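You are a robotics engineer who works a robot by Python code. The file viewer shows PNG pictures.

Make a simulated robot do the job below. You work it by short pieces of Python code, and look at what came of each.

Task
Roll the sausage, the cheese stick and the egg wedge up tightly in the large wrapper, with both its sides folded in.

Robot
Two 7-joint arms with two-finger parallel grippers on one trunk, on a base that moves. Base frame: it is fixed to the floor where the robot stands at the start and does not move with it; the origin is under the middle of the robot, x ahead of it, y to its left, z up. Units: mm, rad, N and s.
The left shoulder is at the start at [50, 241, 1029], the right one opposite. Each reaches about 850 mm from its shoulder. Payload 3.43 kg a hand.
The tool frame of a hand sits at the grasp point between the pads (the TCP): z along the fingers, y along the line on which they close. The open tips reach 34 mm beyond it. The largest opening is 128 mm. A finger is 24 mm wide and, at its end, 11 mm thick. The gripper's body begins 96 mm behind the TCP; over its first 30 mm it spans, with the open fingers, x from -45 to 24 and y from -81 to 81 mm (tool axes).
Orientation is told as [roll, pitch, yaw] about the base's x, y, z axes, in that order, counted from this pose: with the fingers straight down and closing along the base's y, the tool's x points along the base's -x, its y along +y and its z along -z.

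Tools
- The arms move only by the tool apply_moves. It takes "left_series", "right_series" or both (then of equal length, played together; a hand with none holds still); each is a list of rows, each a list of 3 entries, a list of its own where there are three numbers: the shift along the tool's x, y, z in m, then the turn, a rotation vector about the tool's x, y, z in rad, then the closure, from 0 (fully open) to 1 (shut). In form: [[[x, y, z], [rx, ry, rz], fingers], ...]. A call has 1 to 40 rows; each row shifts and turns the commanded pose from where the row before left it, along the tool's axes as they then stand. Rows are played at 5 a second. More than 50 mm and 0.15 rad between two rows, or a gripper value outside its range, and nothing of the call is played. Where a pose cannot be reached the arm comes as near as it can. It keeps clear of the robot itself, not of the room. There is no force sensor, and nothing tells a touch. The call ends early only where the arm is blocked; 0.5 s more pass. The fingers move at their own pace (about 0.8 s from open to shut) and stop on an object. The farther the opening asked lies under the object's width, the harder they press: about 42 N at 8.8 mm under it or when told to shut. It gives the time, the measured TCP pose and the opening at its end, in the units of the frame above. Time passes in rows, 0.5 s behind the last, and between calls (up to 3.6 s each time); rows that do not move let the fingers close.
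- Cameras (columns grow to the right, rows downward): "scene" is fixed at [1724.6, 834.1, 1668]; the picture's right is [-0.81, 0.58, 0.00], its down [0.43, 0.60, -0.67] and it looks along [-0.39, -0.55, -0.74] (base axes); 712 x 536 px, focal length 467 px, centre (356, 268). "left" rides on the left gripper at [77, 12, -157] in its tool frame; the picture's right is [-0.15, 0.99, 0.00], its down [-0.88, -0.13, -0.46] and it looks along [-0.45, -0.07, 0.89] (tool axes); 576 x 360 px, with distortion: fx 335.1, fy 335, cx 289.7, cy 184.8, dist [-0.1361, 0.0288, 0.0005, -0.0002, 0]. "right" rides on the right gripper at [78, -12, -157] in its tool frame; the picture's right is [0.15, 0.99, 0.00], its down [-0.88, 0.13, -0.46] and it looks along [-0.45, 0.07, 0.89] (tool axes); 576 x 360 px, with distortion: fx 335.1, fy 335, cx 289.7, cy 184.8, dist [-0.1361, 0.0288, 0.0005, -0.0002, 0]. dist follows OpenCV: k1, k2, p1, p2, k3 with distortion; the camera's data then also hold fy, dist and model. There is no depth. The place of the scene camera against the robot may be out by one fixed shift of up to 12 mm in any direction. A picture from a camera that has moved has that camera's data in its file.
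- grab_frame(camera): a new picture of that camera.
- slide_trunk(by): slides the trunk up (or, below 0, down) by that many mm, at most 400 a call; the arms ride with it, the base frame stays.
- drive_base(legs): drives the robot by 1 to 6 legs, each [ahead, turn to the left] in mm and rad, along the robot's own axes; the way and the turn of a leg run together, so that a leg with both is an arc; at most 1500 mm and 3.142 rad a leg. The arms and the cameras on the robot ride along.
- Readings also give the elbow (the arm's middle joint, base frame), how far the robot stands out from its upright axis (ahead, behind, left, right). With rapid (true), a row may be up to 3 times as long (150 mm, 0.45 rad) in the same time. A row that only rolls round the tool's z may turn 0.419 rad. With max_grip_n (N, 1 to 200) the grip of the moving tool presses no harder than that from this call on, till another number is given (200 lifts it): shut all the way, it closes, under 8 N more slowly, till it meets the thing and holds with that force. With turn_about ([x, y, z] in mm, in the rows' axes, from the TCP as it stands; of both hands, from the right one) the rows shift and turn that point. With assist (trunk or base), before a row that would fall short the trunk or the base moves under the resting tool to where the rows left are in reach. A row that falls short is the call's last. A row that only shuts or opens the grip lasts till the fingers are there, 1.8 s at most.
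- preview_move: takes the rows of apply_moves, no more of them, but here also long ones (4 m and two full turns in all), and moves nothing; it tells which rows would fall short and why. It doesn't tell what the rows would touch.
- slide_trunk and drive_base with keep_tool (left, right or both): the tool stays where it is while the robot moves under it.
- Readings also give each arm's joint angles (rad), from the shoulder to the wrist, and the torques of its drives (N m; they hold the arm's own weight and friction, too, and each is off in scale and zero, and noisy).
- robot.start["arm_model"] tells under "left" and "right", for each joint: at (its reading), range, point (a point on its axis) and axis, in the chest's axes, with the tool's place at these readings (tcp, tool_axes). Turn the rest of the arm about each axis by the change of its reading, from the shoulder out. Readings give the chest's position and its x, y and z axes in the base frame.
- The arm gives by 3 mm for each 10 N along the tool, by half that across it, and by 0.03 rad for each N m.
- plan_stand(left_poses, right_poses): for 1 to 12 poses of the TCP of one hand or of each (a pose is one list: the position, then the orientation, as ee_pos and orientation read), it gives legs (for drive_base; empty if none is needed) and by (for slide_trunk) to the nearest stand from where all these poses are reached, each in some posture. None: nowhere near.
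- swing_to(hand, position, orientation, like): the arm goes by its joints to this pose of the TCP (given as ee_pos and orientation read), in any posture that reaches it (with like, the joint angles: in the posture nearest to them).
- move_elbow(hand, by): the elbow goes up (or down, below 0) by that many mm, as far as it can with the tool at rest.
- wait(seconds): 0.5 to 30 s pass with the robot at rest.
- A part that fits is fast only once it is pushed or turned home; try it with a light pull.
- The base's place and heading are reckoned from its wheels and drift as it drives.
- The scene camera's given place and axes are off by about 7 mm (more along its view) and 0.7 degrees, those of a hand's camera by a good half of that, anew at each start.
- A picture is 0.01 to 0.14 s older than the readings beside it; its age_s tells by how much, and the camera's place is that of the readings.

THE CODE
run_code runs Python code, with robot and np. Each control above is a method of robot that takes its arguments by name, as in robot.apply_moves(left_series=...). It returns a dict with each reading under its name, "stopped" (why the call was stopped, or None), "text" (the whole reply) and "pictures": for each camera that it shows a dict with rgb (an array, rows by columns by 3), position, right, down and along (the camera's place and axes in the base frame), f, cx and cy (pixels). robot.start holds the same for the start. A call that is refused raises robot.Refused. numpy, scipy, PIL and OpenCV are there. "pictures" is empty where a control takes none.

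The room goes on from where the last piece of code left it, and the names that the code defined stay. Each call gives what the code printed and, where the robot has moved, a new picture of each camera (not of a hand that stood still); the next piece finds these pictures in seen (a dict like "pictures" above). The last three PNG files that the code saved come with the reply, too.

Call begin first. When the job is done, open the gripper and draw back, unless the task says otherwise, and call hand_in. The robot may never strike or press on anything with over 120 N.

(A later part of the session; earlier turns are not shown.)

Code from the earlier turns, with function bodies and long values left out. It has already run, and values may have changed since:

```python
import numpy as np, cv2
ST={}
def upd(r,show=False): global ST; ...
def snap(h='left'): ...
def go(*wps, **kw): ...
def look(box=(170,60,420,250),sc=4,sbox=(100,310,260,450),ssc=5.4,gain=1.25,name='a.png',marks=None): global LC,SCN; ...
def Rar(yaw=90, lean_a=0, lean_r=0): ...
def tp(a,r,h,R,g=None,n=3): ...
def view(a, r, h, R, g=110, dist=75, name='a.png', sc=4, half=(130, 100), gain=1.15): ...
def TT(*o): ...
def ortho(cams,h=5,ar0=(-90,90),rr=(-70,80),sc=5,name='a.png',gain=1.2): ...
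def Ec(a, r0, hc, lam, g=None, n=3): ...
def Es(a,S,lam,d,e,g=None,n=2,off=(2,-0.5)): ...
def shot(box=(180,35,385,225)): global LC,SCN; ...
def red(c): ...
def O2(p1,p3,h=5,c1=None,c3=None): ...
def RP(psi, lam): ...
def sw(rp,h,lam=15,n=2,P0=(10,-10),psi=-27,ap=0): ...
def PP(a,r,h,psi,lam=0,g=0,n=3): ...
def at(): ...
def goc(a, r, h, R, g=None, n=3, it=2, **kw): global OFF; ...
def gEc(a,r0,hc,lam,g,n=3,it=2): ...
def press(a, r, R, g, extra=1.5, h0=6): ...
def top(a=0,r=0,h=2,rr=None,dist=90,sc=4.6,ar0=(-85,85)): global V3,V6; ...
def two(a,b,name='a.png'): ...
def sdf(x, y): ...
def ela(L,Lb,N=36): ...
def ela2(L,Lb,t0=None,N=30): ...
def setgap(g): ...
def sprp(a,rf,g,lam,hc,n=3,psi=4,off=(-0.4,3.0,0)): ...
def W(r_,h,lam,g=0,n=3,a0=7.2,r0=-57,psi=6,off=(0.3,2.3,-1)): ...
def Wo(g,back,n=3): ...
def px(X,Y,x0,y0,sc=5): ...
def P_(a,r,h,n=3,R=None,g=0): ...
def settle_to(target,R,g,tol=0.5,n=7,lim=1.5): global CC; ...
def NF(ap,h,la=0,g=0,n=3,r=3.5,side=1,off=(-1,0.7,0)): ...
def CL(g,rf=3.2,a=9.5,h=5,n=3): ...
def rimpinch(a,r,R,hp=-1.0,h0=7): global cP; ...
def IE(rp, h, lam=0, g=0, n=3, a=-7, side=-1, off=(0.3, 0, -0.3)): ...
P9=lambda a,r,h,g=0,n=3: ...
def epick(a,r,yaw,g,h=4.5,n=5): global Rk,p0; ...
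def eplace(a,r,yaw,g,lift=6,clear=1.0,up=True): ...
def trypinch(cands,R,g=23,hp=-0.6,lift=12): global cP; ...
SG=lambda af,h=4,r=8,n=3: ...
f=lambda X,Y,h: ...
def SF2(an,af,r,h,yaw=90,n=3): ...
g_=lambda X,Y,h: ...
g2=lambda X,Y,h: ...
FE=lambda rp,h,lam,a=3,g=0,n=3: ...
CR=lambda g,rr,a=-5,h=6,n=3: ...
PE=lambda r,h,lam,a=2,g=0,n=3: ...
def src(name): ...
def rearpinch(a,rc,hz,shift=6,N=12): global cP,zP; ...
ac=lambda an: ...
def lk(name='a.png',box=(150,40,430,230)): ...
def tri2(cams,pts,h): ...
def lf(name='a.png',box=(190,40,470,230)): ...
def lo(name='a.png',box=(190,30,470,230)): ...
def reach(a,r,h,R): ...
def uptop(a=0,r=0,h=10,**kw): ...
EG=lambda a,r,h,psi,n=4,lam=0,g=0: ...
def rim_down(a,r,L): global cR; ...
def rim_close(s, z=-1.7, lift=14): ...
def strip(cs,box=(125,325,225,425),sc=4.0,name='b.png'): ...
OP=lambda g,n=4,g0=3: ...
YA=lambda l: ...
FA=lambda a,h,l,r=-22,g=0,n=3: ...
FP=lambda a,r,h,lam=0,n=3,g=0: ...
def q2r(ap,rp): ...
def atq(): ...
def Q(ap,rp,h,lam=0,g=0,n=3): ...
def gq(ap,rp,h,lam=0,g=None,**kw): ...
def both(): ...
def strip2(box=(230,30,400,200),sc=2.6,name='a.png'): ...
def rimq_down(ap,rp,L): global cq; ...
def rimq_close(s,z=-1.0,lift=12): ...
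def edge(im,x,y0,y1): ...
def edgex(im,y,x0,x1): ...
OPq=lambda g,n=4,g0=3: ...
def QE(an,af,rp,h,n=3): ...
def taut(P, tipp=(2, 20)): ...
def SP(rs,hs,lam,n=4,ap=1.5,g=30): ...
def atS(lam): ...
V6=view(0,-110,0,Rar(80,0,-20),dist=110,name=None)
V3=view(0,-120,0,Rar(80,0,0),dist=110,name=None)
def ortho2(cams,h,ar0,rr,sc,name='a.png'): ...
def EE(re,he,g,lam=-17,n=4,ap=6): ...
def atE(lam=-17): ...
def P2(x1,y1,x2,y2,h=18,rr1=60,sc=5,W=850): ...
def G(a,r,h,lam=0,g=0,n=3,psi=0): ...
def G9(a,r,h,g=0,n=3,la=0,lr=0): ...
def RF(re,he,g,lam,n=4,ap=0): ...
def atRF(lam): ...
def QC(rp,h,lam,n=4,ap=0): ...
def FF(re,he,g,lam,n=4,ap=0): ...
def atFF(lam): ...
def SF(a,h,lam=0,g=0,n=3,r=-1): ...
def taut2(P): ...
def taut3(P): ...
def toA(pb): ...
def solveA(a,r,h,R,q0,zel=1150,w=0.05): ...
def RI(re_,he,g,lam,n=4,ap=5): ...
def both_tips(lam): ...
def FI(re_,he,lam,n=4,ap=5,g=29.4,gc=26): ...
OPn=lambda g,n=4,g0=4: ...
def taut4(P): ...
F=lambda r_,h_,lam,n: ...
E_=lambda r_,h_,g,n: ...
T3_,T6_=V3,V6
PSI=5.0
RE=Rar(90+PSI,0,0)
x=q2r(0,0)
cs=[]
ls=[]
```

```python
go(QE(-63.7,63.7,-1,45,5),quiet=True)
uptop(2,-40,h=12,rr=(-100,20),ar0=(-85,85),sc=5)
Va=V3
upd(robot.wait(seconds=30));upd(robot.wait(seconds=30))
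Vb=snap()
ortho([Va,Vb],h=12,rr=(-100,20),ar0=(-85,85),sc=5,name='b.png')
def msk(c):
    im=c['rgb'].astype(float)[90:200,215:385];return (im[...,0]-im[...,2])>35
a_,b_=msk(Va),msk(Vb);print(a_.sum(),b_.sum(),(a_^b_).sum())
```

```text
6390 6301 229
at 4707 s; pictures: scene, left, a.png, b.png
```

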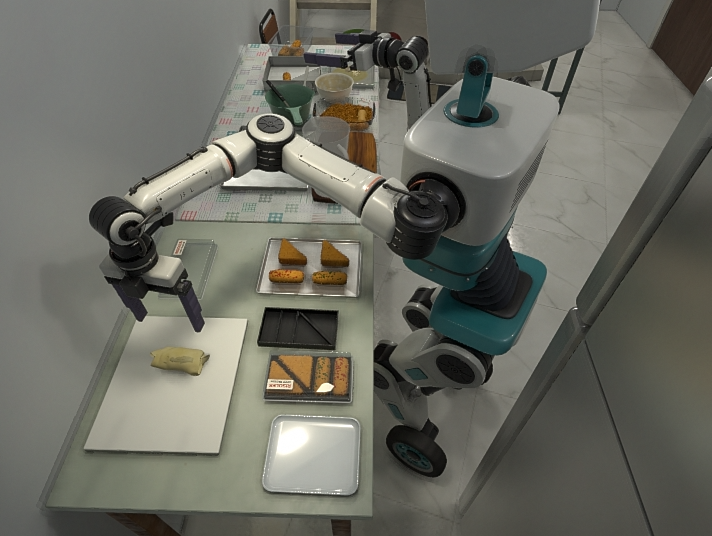

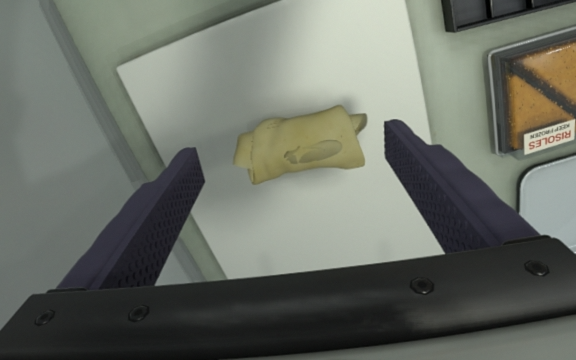

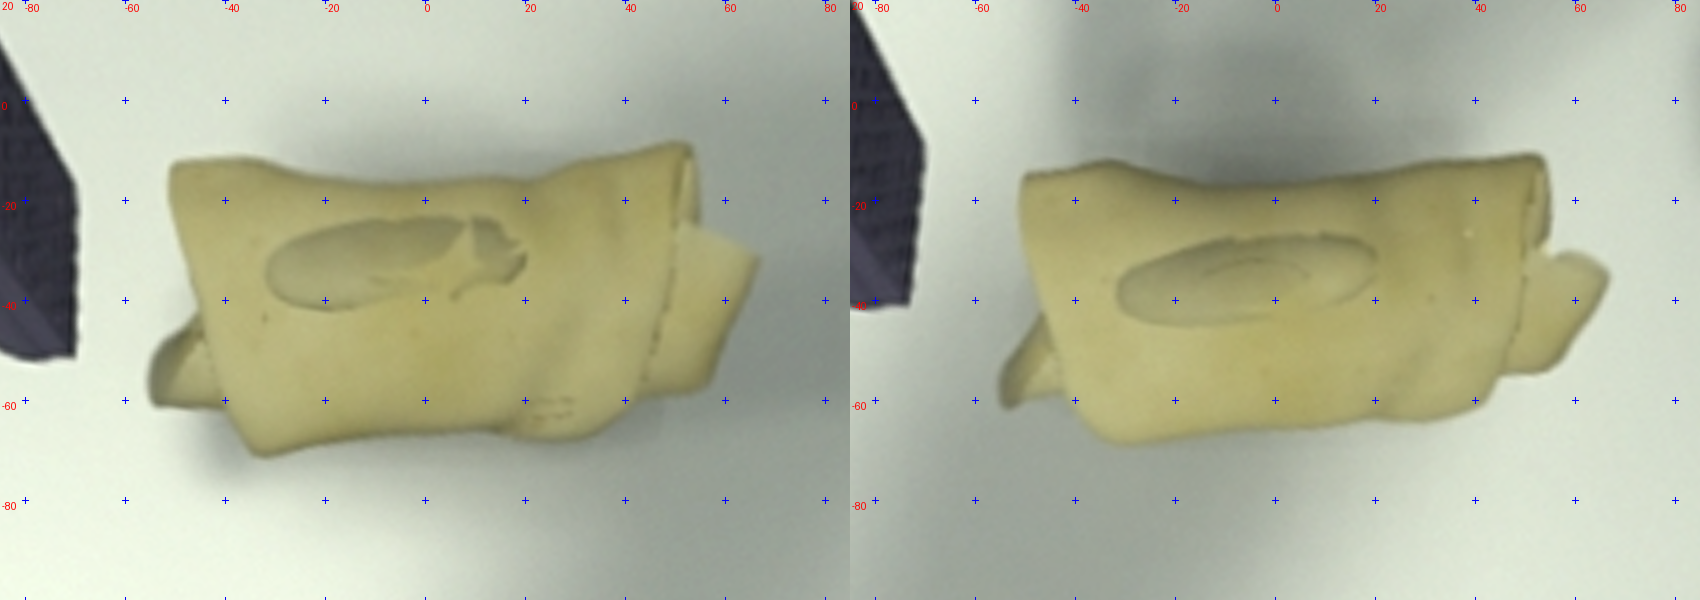

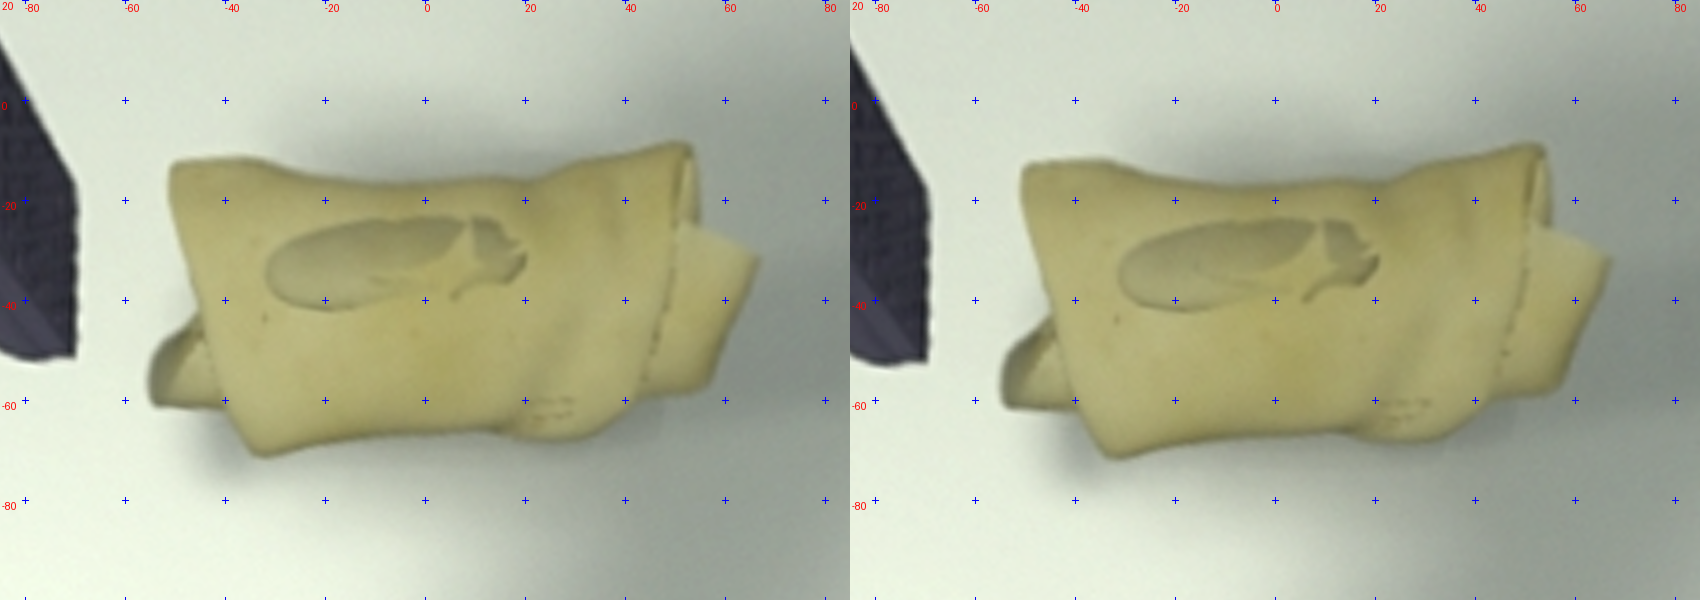

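```python
O=np.array([-56.5,0.]);PSI=0;lam=-6
go(tp(-56,-40,95,Rar(90,0,0),64,4),quiet=True)
go(tp(-56,-40,70,RP(PSI,lam),64,7),quiet=True,astep=0.14,max_grip_n=200);setgap(64)
gq(0,-39,34,lam,64,n=4,it=2)
cs=[];ls=[]
gq(0,-39,20,lam,64,n=3,it=1);both()
go(RI(-7.5,4.5,64,lam,4,ap=0),quiet=True);both_tips(lam);both()
strip(ls,box=(190,70,400,300),sc=3.4,name='a.png');strip(cs,box=(140,310,240,400),name='b.png',sc=7)
```

```text
gap set 64.6
at [-57.5 -38.8  34. ] off [4.  2.6 2.6] gap 64.6
 q [ -1.  -38.8  34. ]
at [-56.3 -38.9  20.7] off [4.2 2.7 3.3] gap 64.6
 q [  0.2 -38.9  20.7]
a 0.2 front [-71.4  10.9] rear [-7.2  4.1] gap 64.6 elbow z 1149.3
at 4715 s; pictures: scene, left, a.png, b.png
```

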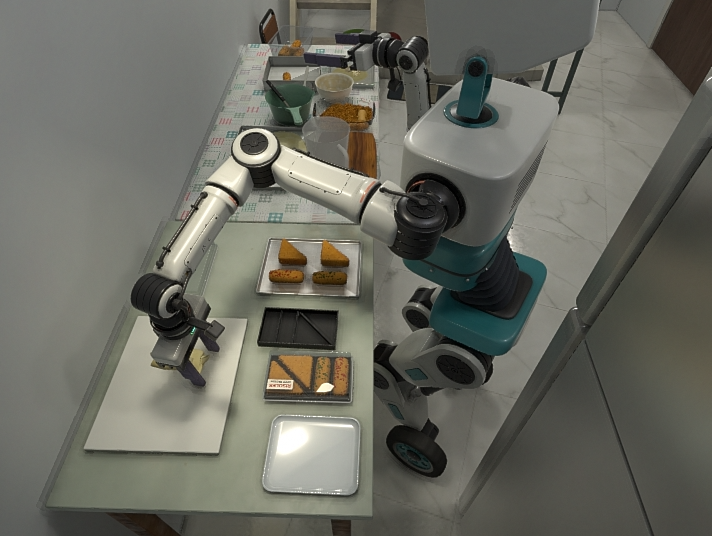

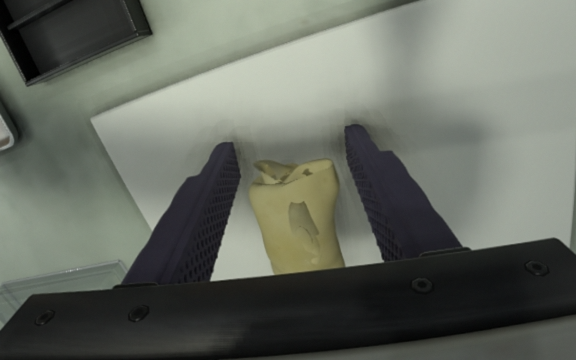

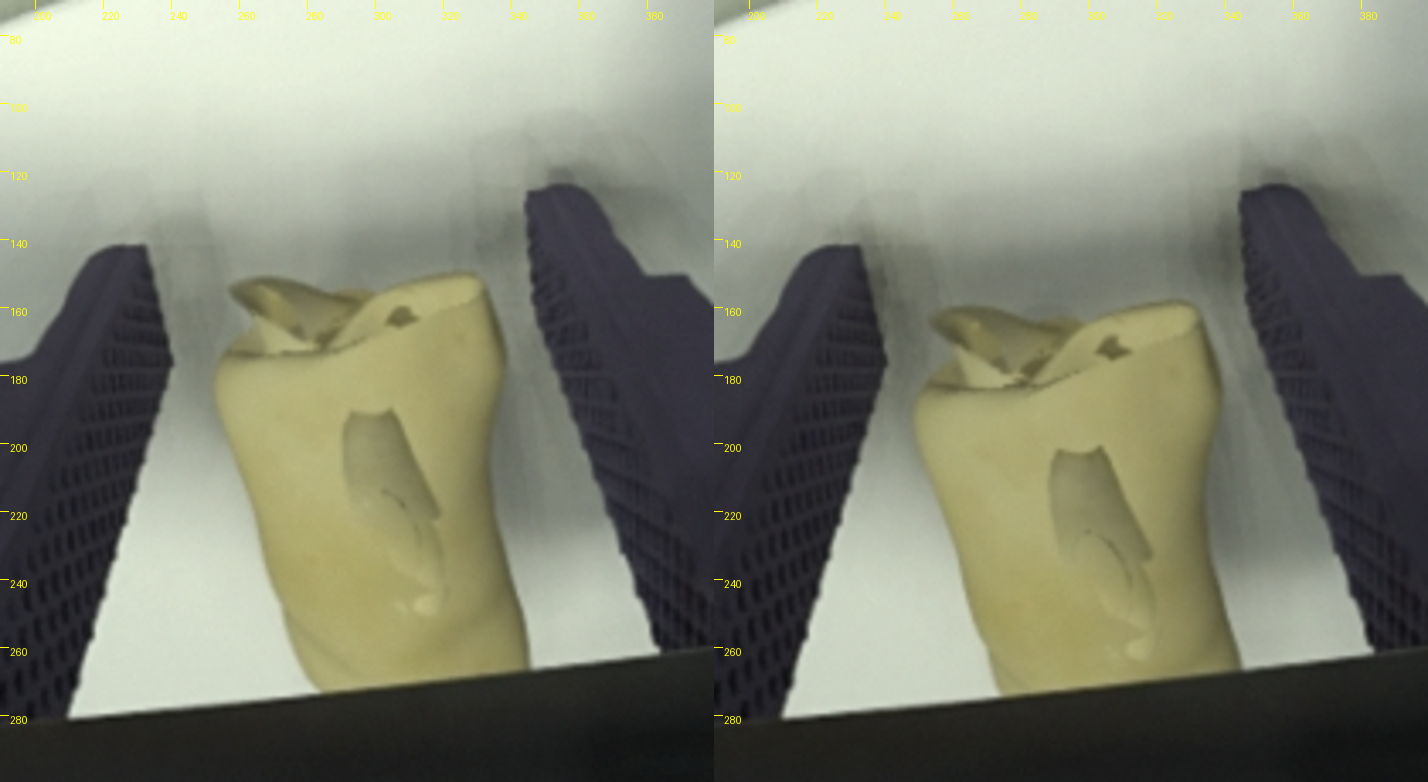

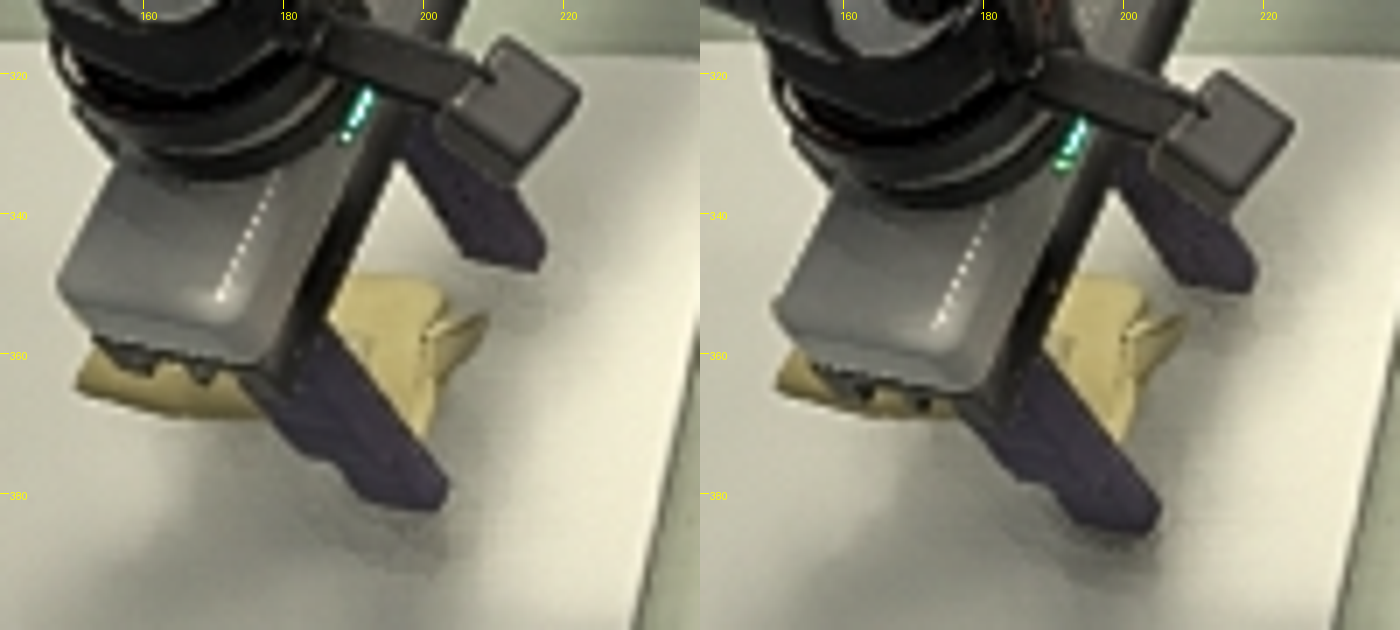

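```python
cs=[];ls=[]
go(RI(-11,4.5,50,-8,4,ap=1.5),quiet=True,max_grip_n=10);both_tips(-8);both()
go(RI(-11.5,4.5,39,-12,4,ap=1.5),quiet=True,max_grip_n=10);both_tips(-12);both()
go(RI(-11.5,4.8,28,-18,4,ap=1.5),quiet=True,max_grip_n=10);both_tips(-18);both()
strip(ls,box=(220,110,370,280),sc=3.9,name='a.png');strip(cs,box=(140,310,240,400),name='b.png',sc=5.5)
```

```text
a 0.9 front [-63.2  11.8] rear [-11.    4.4] gap 52.7 elbow z 1151.6
a 1.0 front [-48.7  13.4] rear [-12.1   5.6] gap 37.4 elbow z 1150.0
a 1.9 front [-37.4  13.8] rear [-12.8   5.8] gap 25.9 elbow z 1150.0
at 4720 s; pictures: scene, left, a.png, b.png
```

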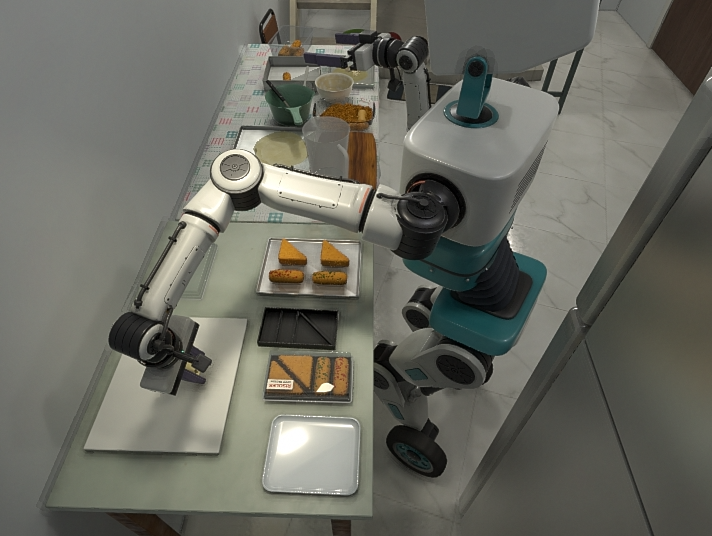

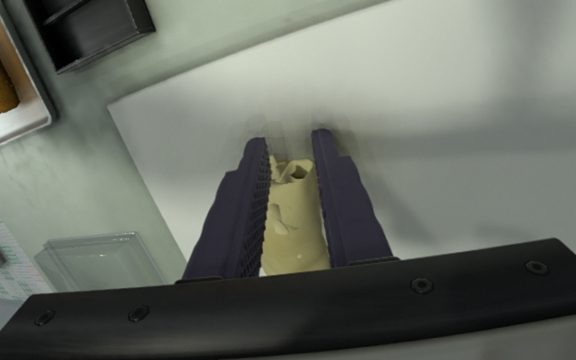

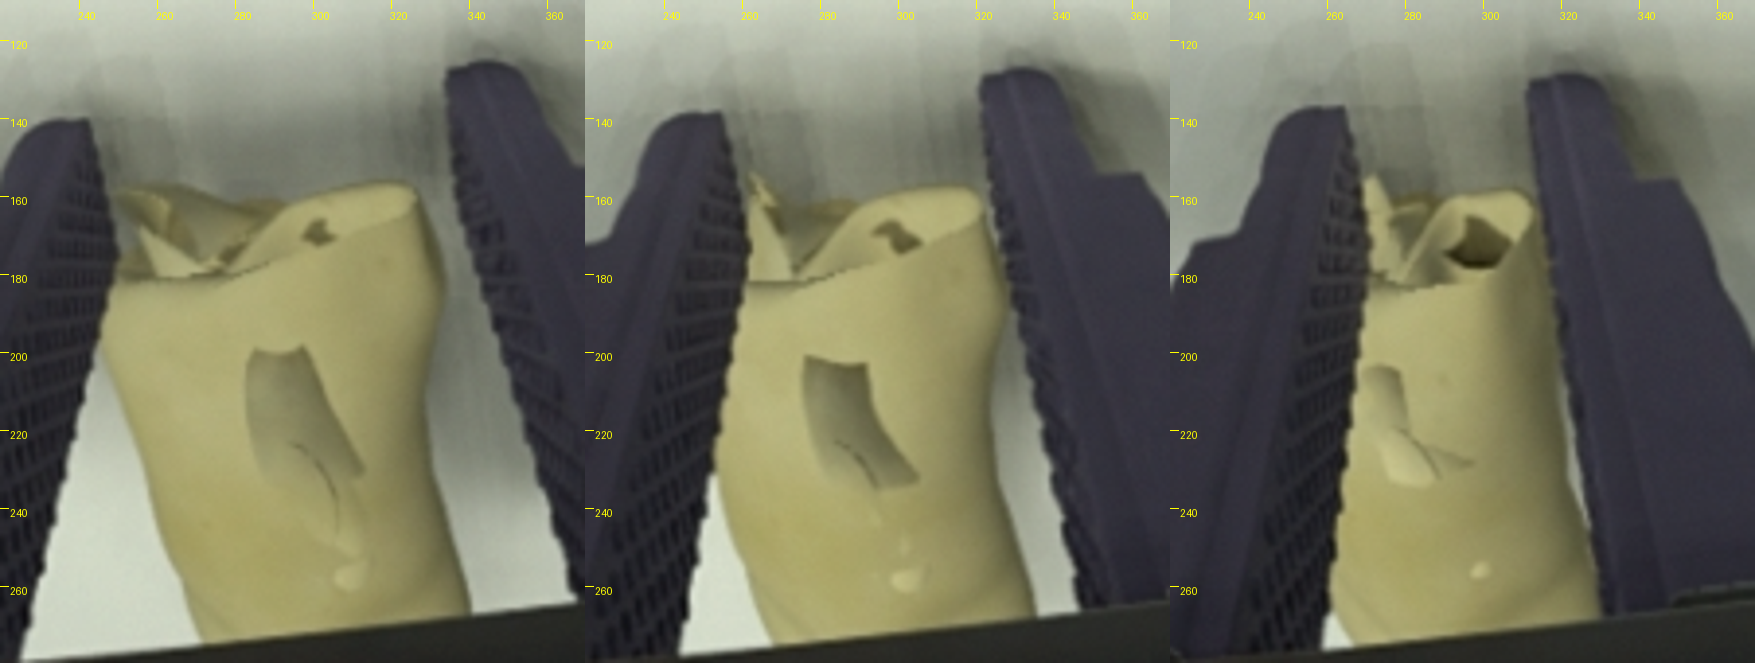

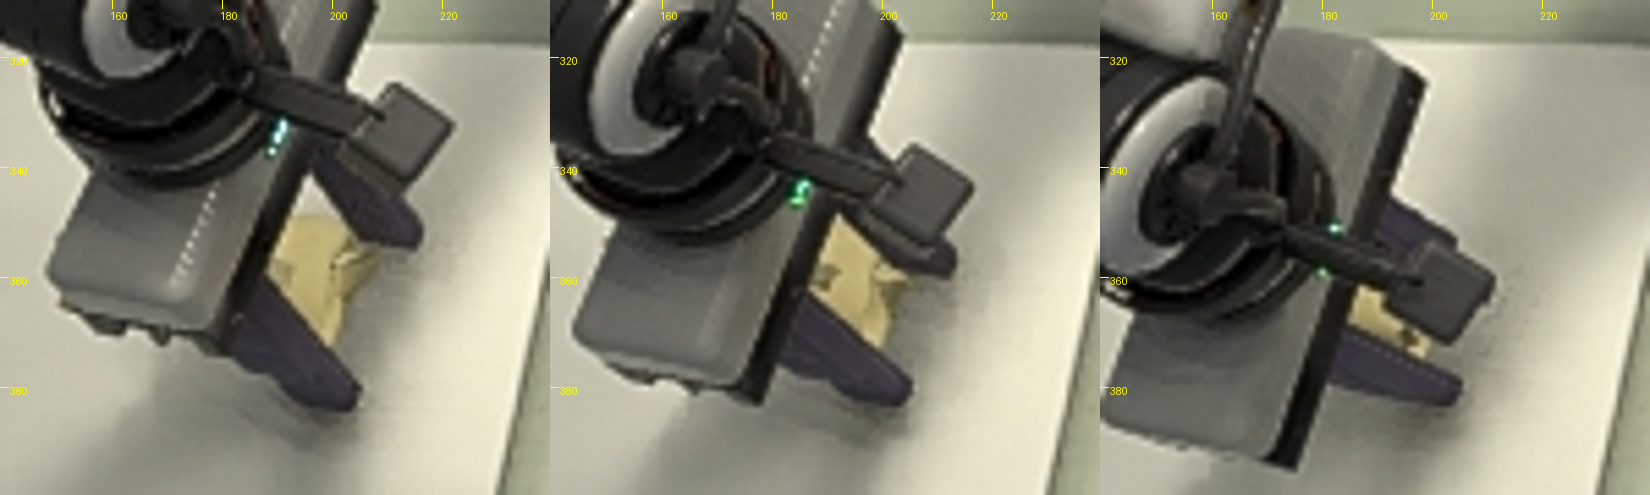

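```python
cs=[];ls=[]
go(RI(-9,6,34,-18,4,ap=-2),RI(-6,7,44,-14,4,ap=-10),quiet=True,max_grip_n=200);both_tips(-14);both()
go(RI(-5,10,60,-8,4,ap=-16),RI(-5,50,60,-4,4,ap=-16),quiet=True);both()
strip(ls,box=(220,110,370,280),sc=3.9,name='b.png')
uptop(2,-40,h=12,rr=(-100,20),ar0=(-85,85),sc=5)
```

```text
a -8.3 front [-49.8  18.4] rear [-4.6  7.2] gap 46.6 elbow z 1155.2
at 4735 s; pictures: scene, left, b.png, a.png
```

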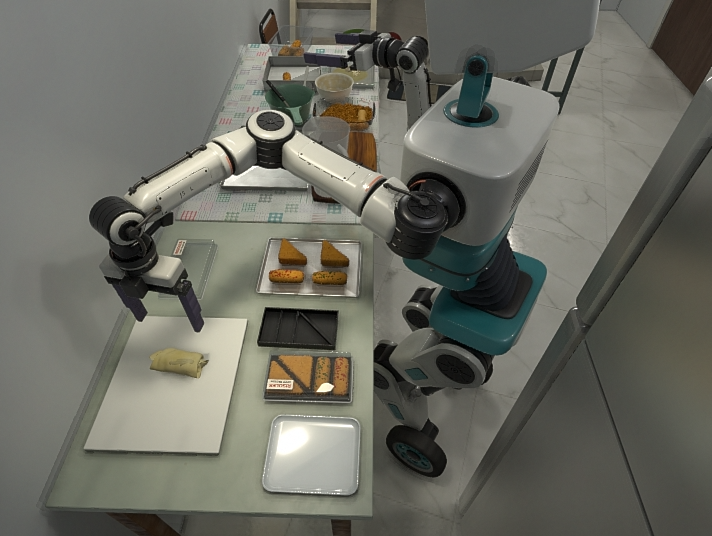

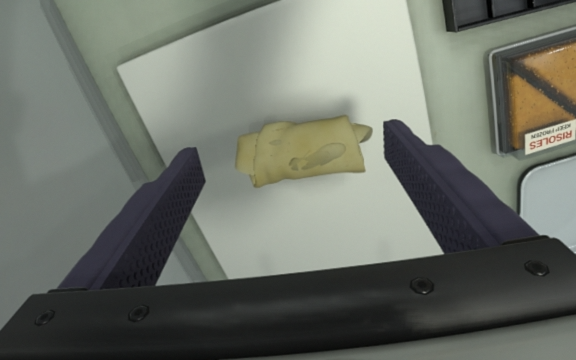

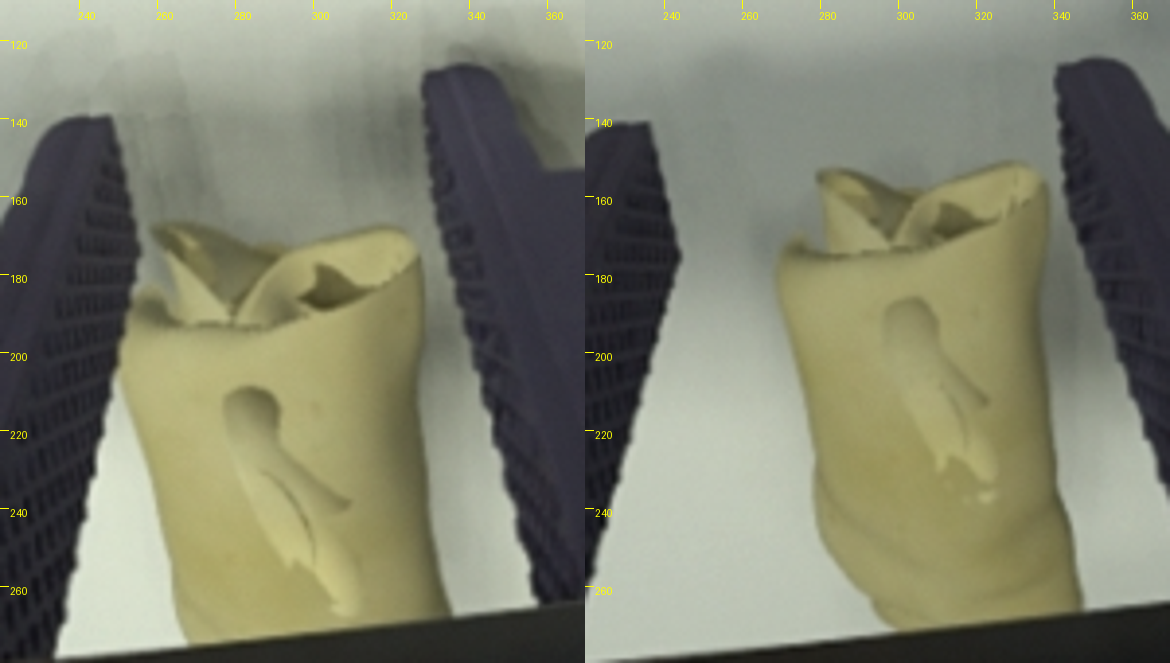

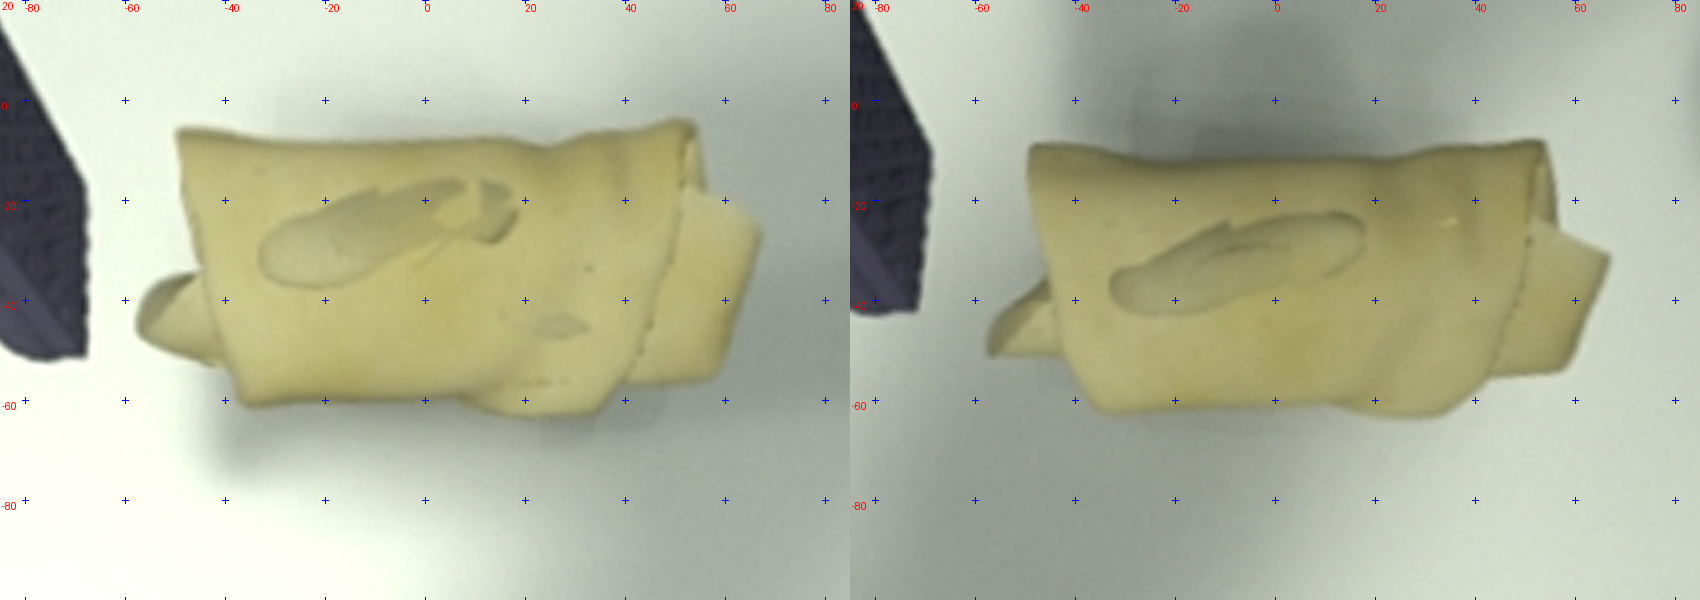

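```python
T3_,T6_=V3,V6
upd(robot.move_elbow(hand='left',by=200));print(ST['left_elbow'])
go(tp(4,-70,90,Rar(90,0,18),110,4),quiet=True);upd(robot.move_elbow(hand='left',by=200));print(ST['left_elbow'])
F1=view(4,-45,12,Rar(90,0,36),g=110,dist=60,name='a.png',sc=5,half=(110,70));print(ST['left_elbow'])
go(tp(0,-40,110,Rar(90,0,0),110,6),quiet=True,astep=0.14)
go(tp(0,-40,110,Rar(0,0,0),110,6),quiet=True,astep=0.14)
N3=view(-40,-36,12,Rar(0,53,0),g=110,dist=40,name='b.png',sc=6,half=(80,70));print(ST['left_elbow'])
go(tp(0,-40,110,Rar(0,0,0),110,8),quiet=True,astep=0.14);print(ST['left_elbow'])
```

```text
[1464.0, 256.3, 1324.9]
[1404.8, 198.2, 1304.2]
[1325.5, 133.5, 1223.2]
[1555.0, 333.7, 1269.6]
[1446.5, 192.8, 1271.0]
at 4749 s; pictures: scene, left, a.png, b.png
```

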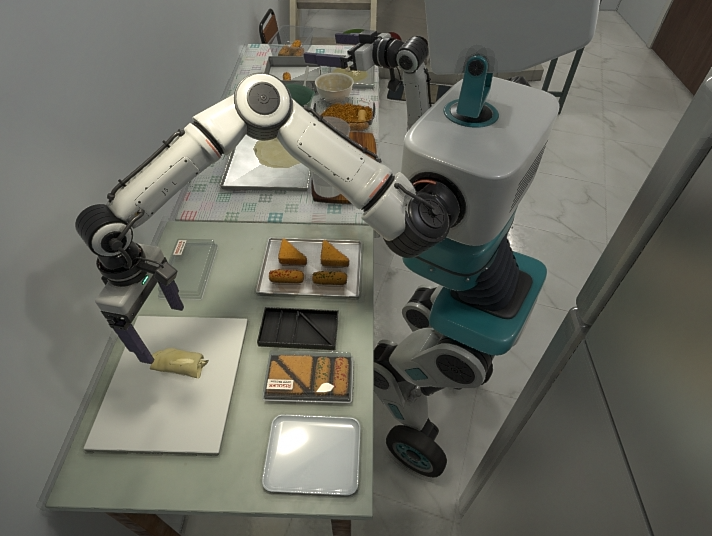

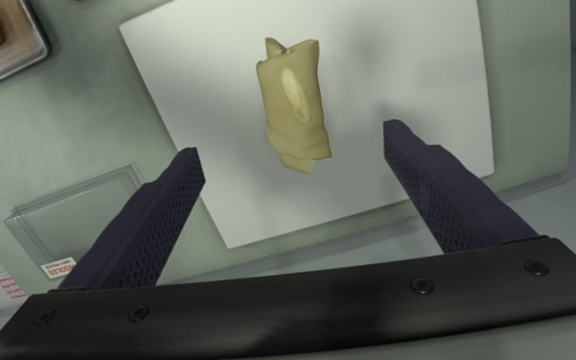

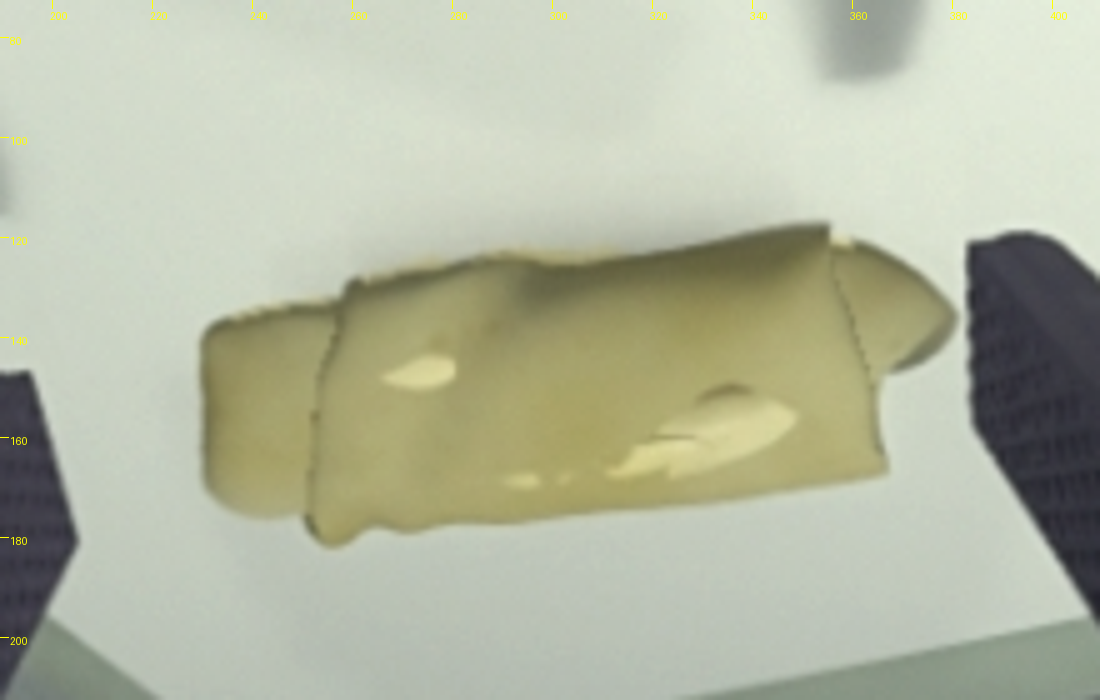

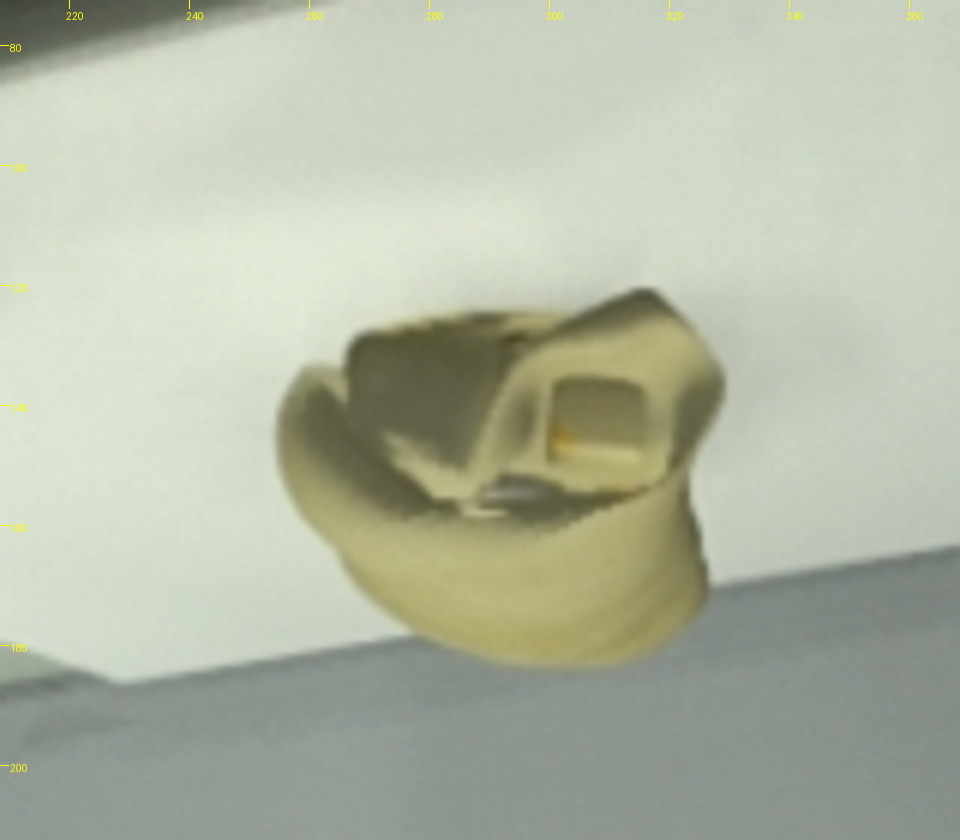

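```python
upd(robot.move_elbow(hand='left',by=-100));print(ST['left_elbow'])
O=np.array([6.,-35.]);PSI=1
x=q2r(0,0)
go(tp(x[0],x[1],60,RP(PSI,0),66,5),quiet=True,max_grip_n=200);setgap(66)
gq(0,-1,36,0,66,n=3,it=2)
gq(0,-1,14,0,66,n=4,it=1)
cs=[];ls=[]
go(RI(30,4,64,0,3,ap=0),RI(24,4,47,0,5,ap=0),quiet=True,max_grip_n=10);both_tips(0);both()
go(RI(24,5.5,46,-14,5,ap=0),quiet=True,max_grip_n=10);both_tips(-14);both()
go(RI(24,7.5,46,-26,5,ap=0),quiet=True,max_grip_n=10);both_tips(-26);both()
strip(ls,box=(190,30,400,260),sc=2.8,name='a.png');strip(cs,box=(130,315,230,405),name='b.png',sc=5.5)
```

```text
[1436.8, 144.0, 1169.9]
gap set 66.4
at [  4.9 -35.2  36.1] off [3.2 3.9 2.6] gap 66.4
 q [-1.1 -0.2 36.1]
at [  6.3 -37.7  14.3] off [3.4 2.2 2.9] gap 66.4
 q [ 0.3 -2.7 14.3]
a 1.5 front [-23.    3.7] rear [22.2  3.7] gap 45.3 elbow z 1107.7
a 1.5 front [-21.2  18.5] rear [24.   7.3] gap 46.5 elbow z 1123.4
a 2.1 front [-16.8  28.3] rear [25.   7.9] gap 46.5 elbow z 1125.7
at 4762 s; pictures: scene, left, a.png, b.png
```

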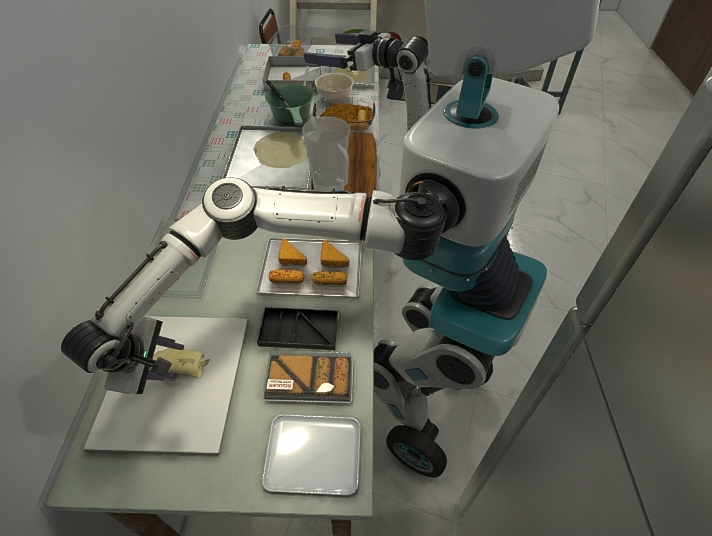

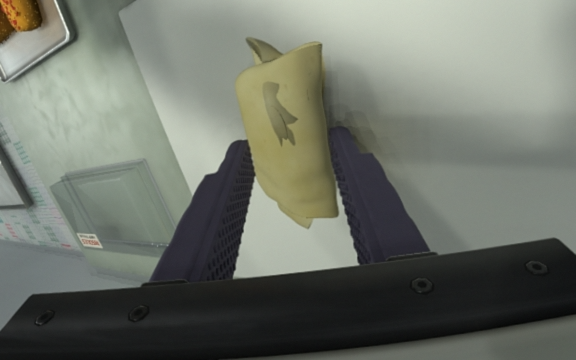

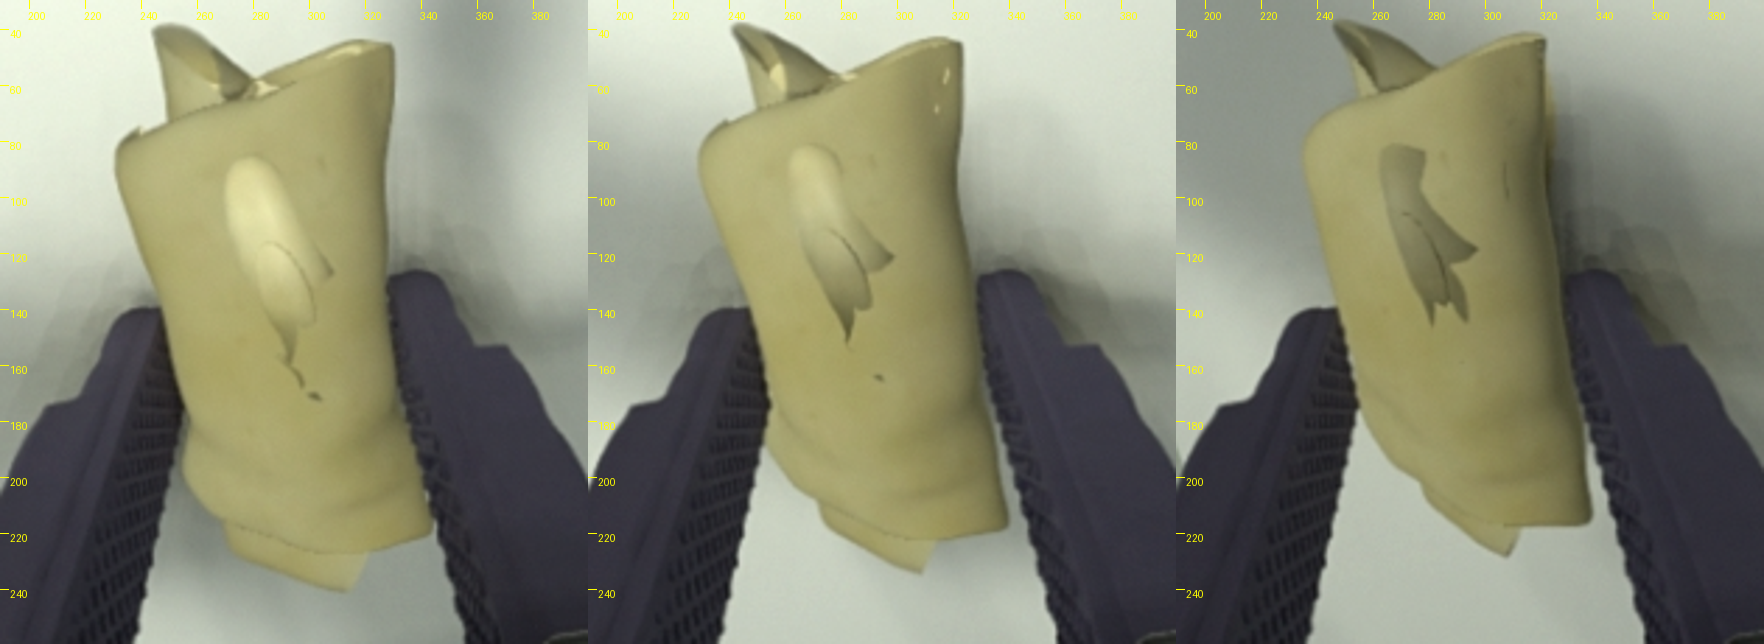

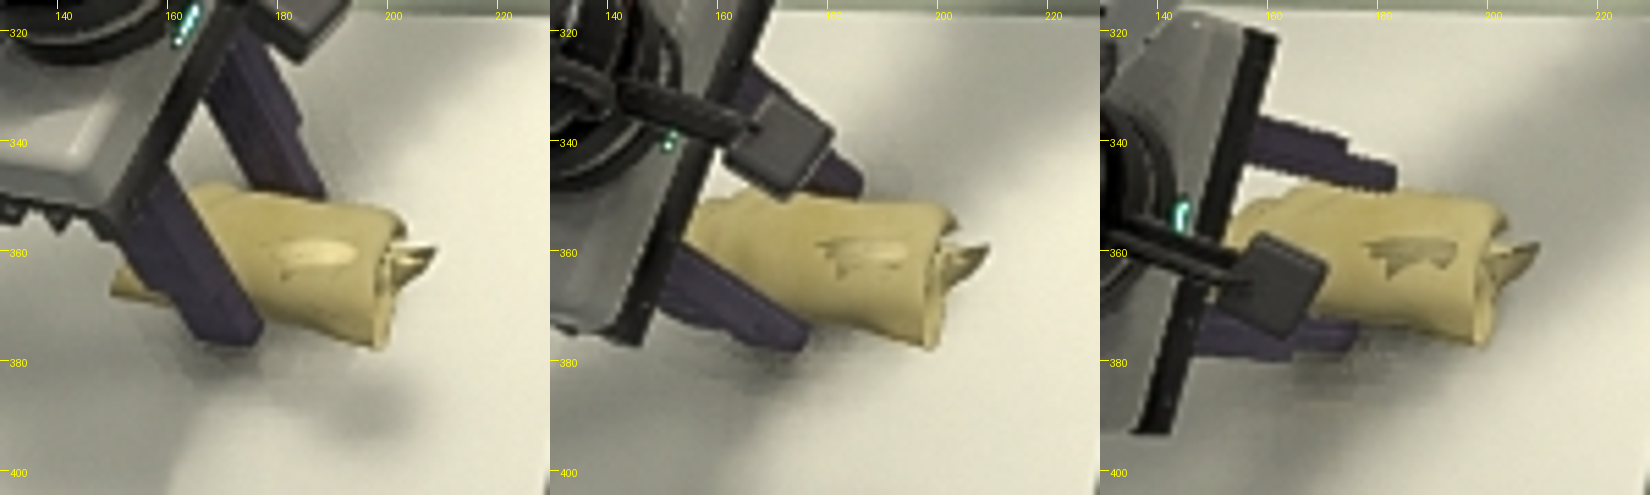

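```python
cs=[];ls=[]
go(RI(28,7.5,62,-26,3,ap=0),RI(28,4,62,0,5,ap=0),quiet=True,max_grip_n=200)
go(RI(21,4,38,0,6,ap=0),RI(21,4,38,0,2,ap=0),quiet=True,max_grip_n=10);both_tips(0);both()
go(RI(21,5.5,38,-14,5,ap=0),quiet=True,max_grip_n=10);both_tips(-14);both()
go(RI(21,7.5,38,-28,5,ap=0),quiet=True,max_grip_n=10);both_tips(-28);both()
strip(ls,box=(190,30,400,260),sc=2.8,name='a.png');strip(cs,box=(130,315,230,405),name='b.png',sc=5.5)
```

```text
a 0.8 front [-17.8   4.9] rear [20.4  4.9] gap 38.1 elbow z 1111.5
a -0.6 front [-15.2  15.2] rear [21.8  6. ] gap 38.1 elbow z 1123.6
a 0.7 front [-12.1  26. ] rear [21.5  8.2] gap 38.1 elbow z 1122.5
at 4775 s; pictures: scene, left, a.png, b.png
```

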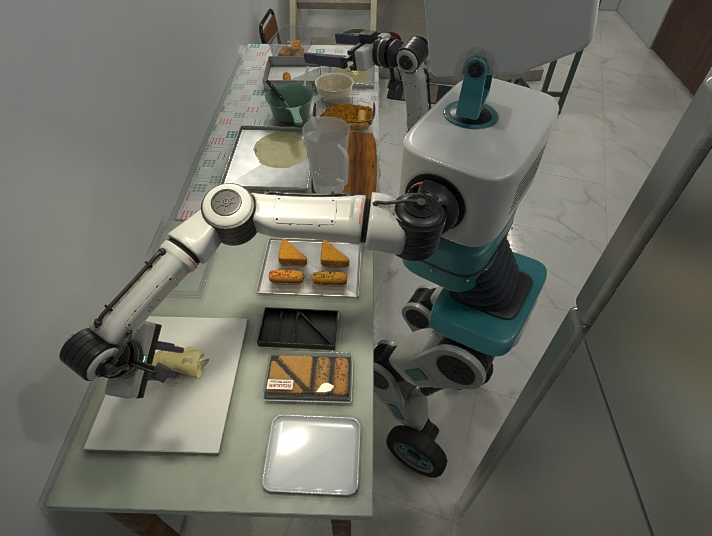

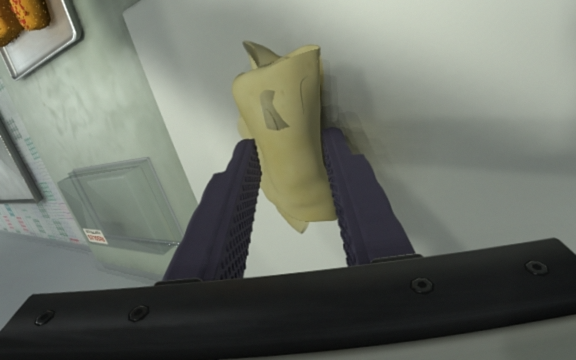

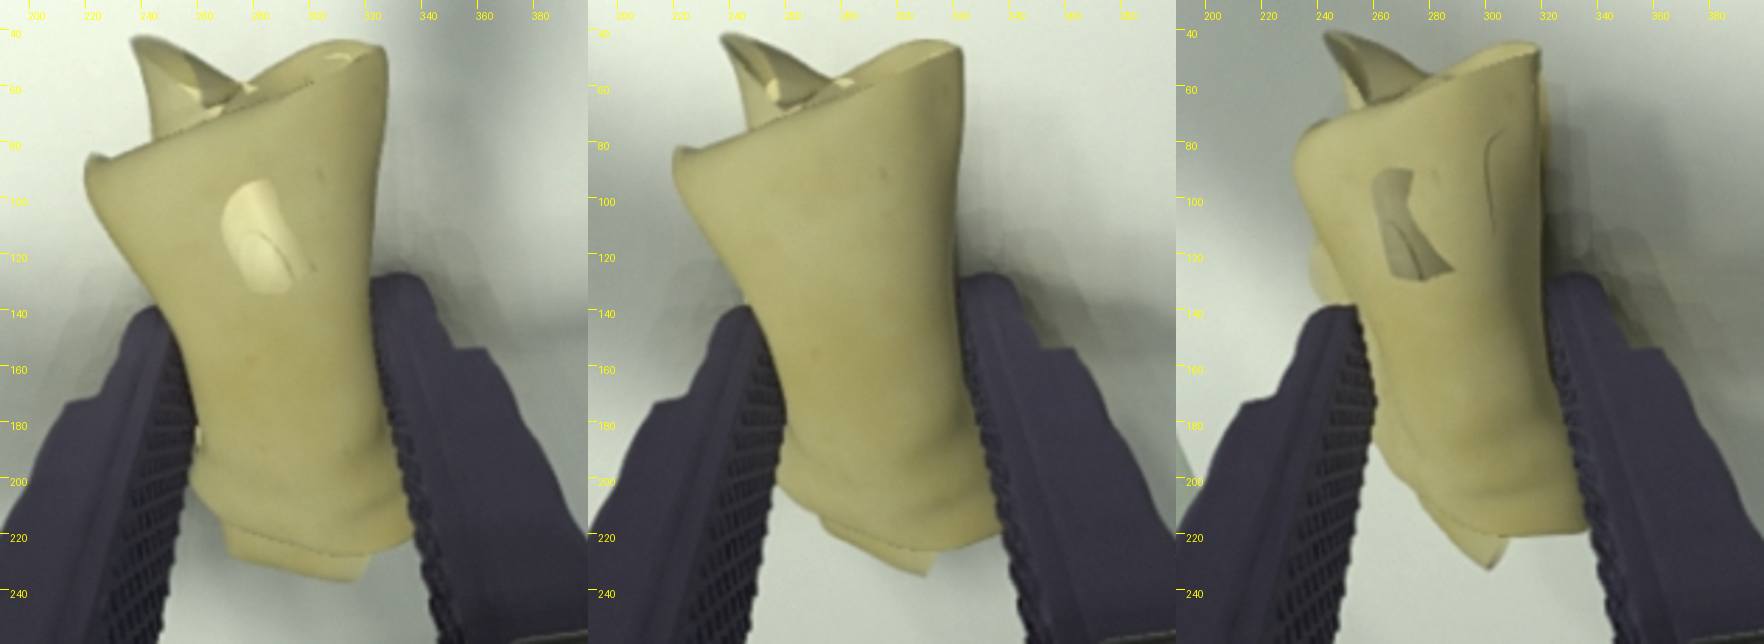

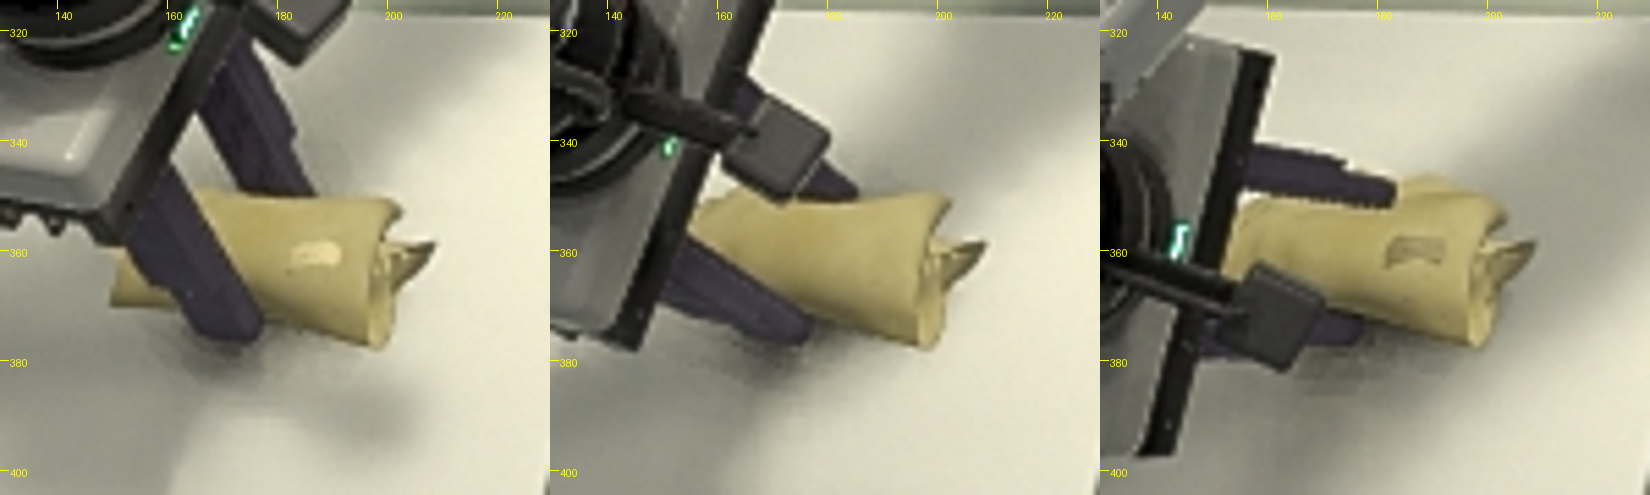

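```python
go(RI(27,9,54,-28,4,ap=0),RI(34,24,62,-24,3,ap=0),RI(34,50,62,-15,4,ap=0),quiet=True,max_grip_n=200)
go(tp(4,-35,85,RP(0,0),62,3),quiet=True,astep=0.14)
uptop(2,-40,h=12,rr=(-100,20),ar0=(-85,85),sc=5)
```

```text
at 4784 s; pictures: scene, left, a.png
```

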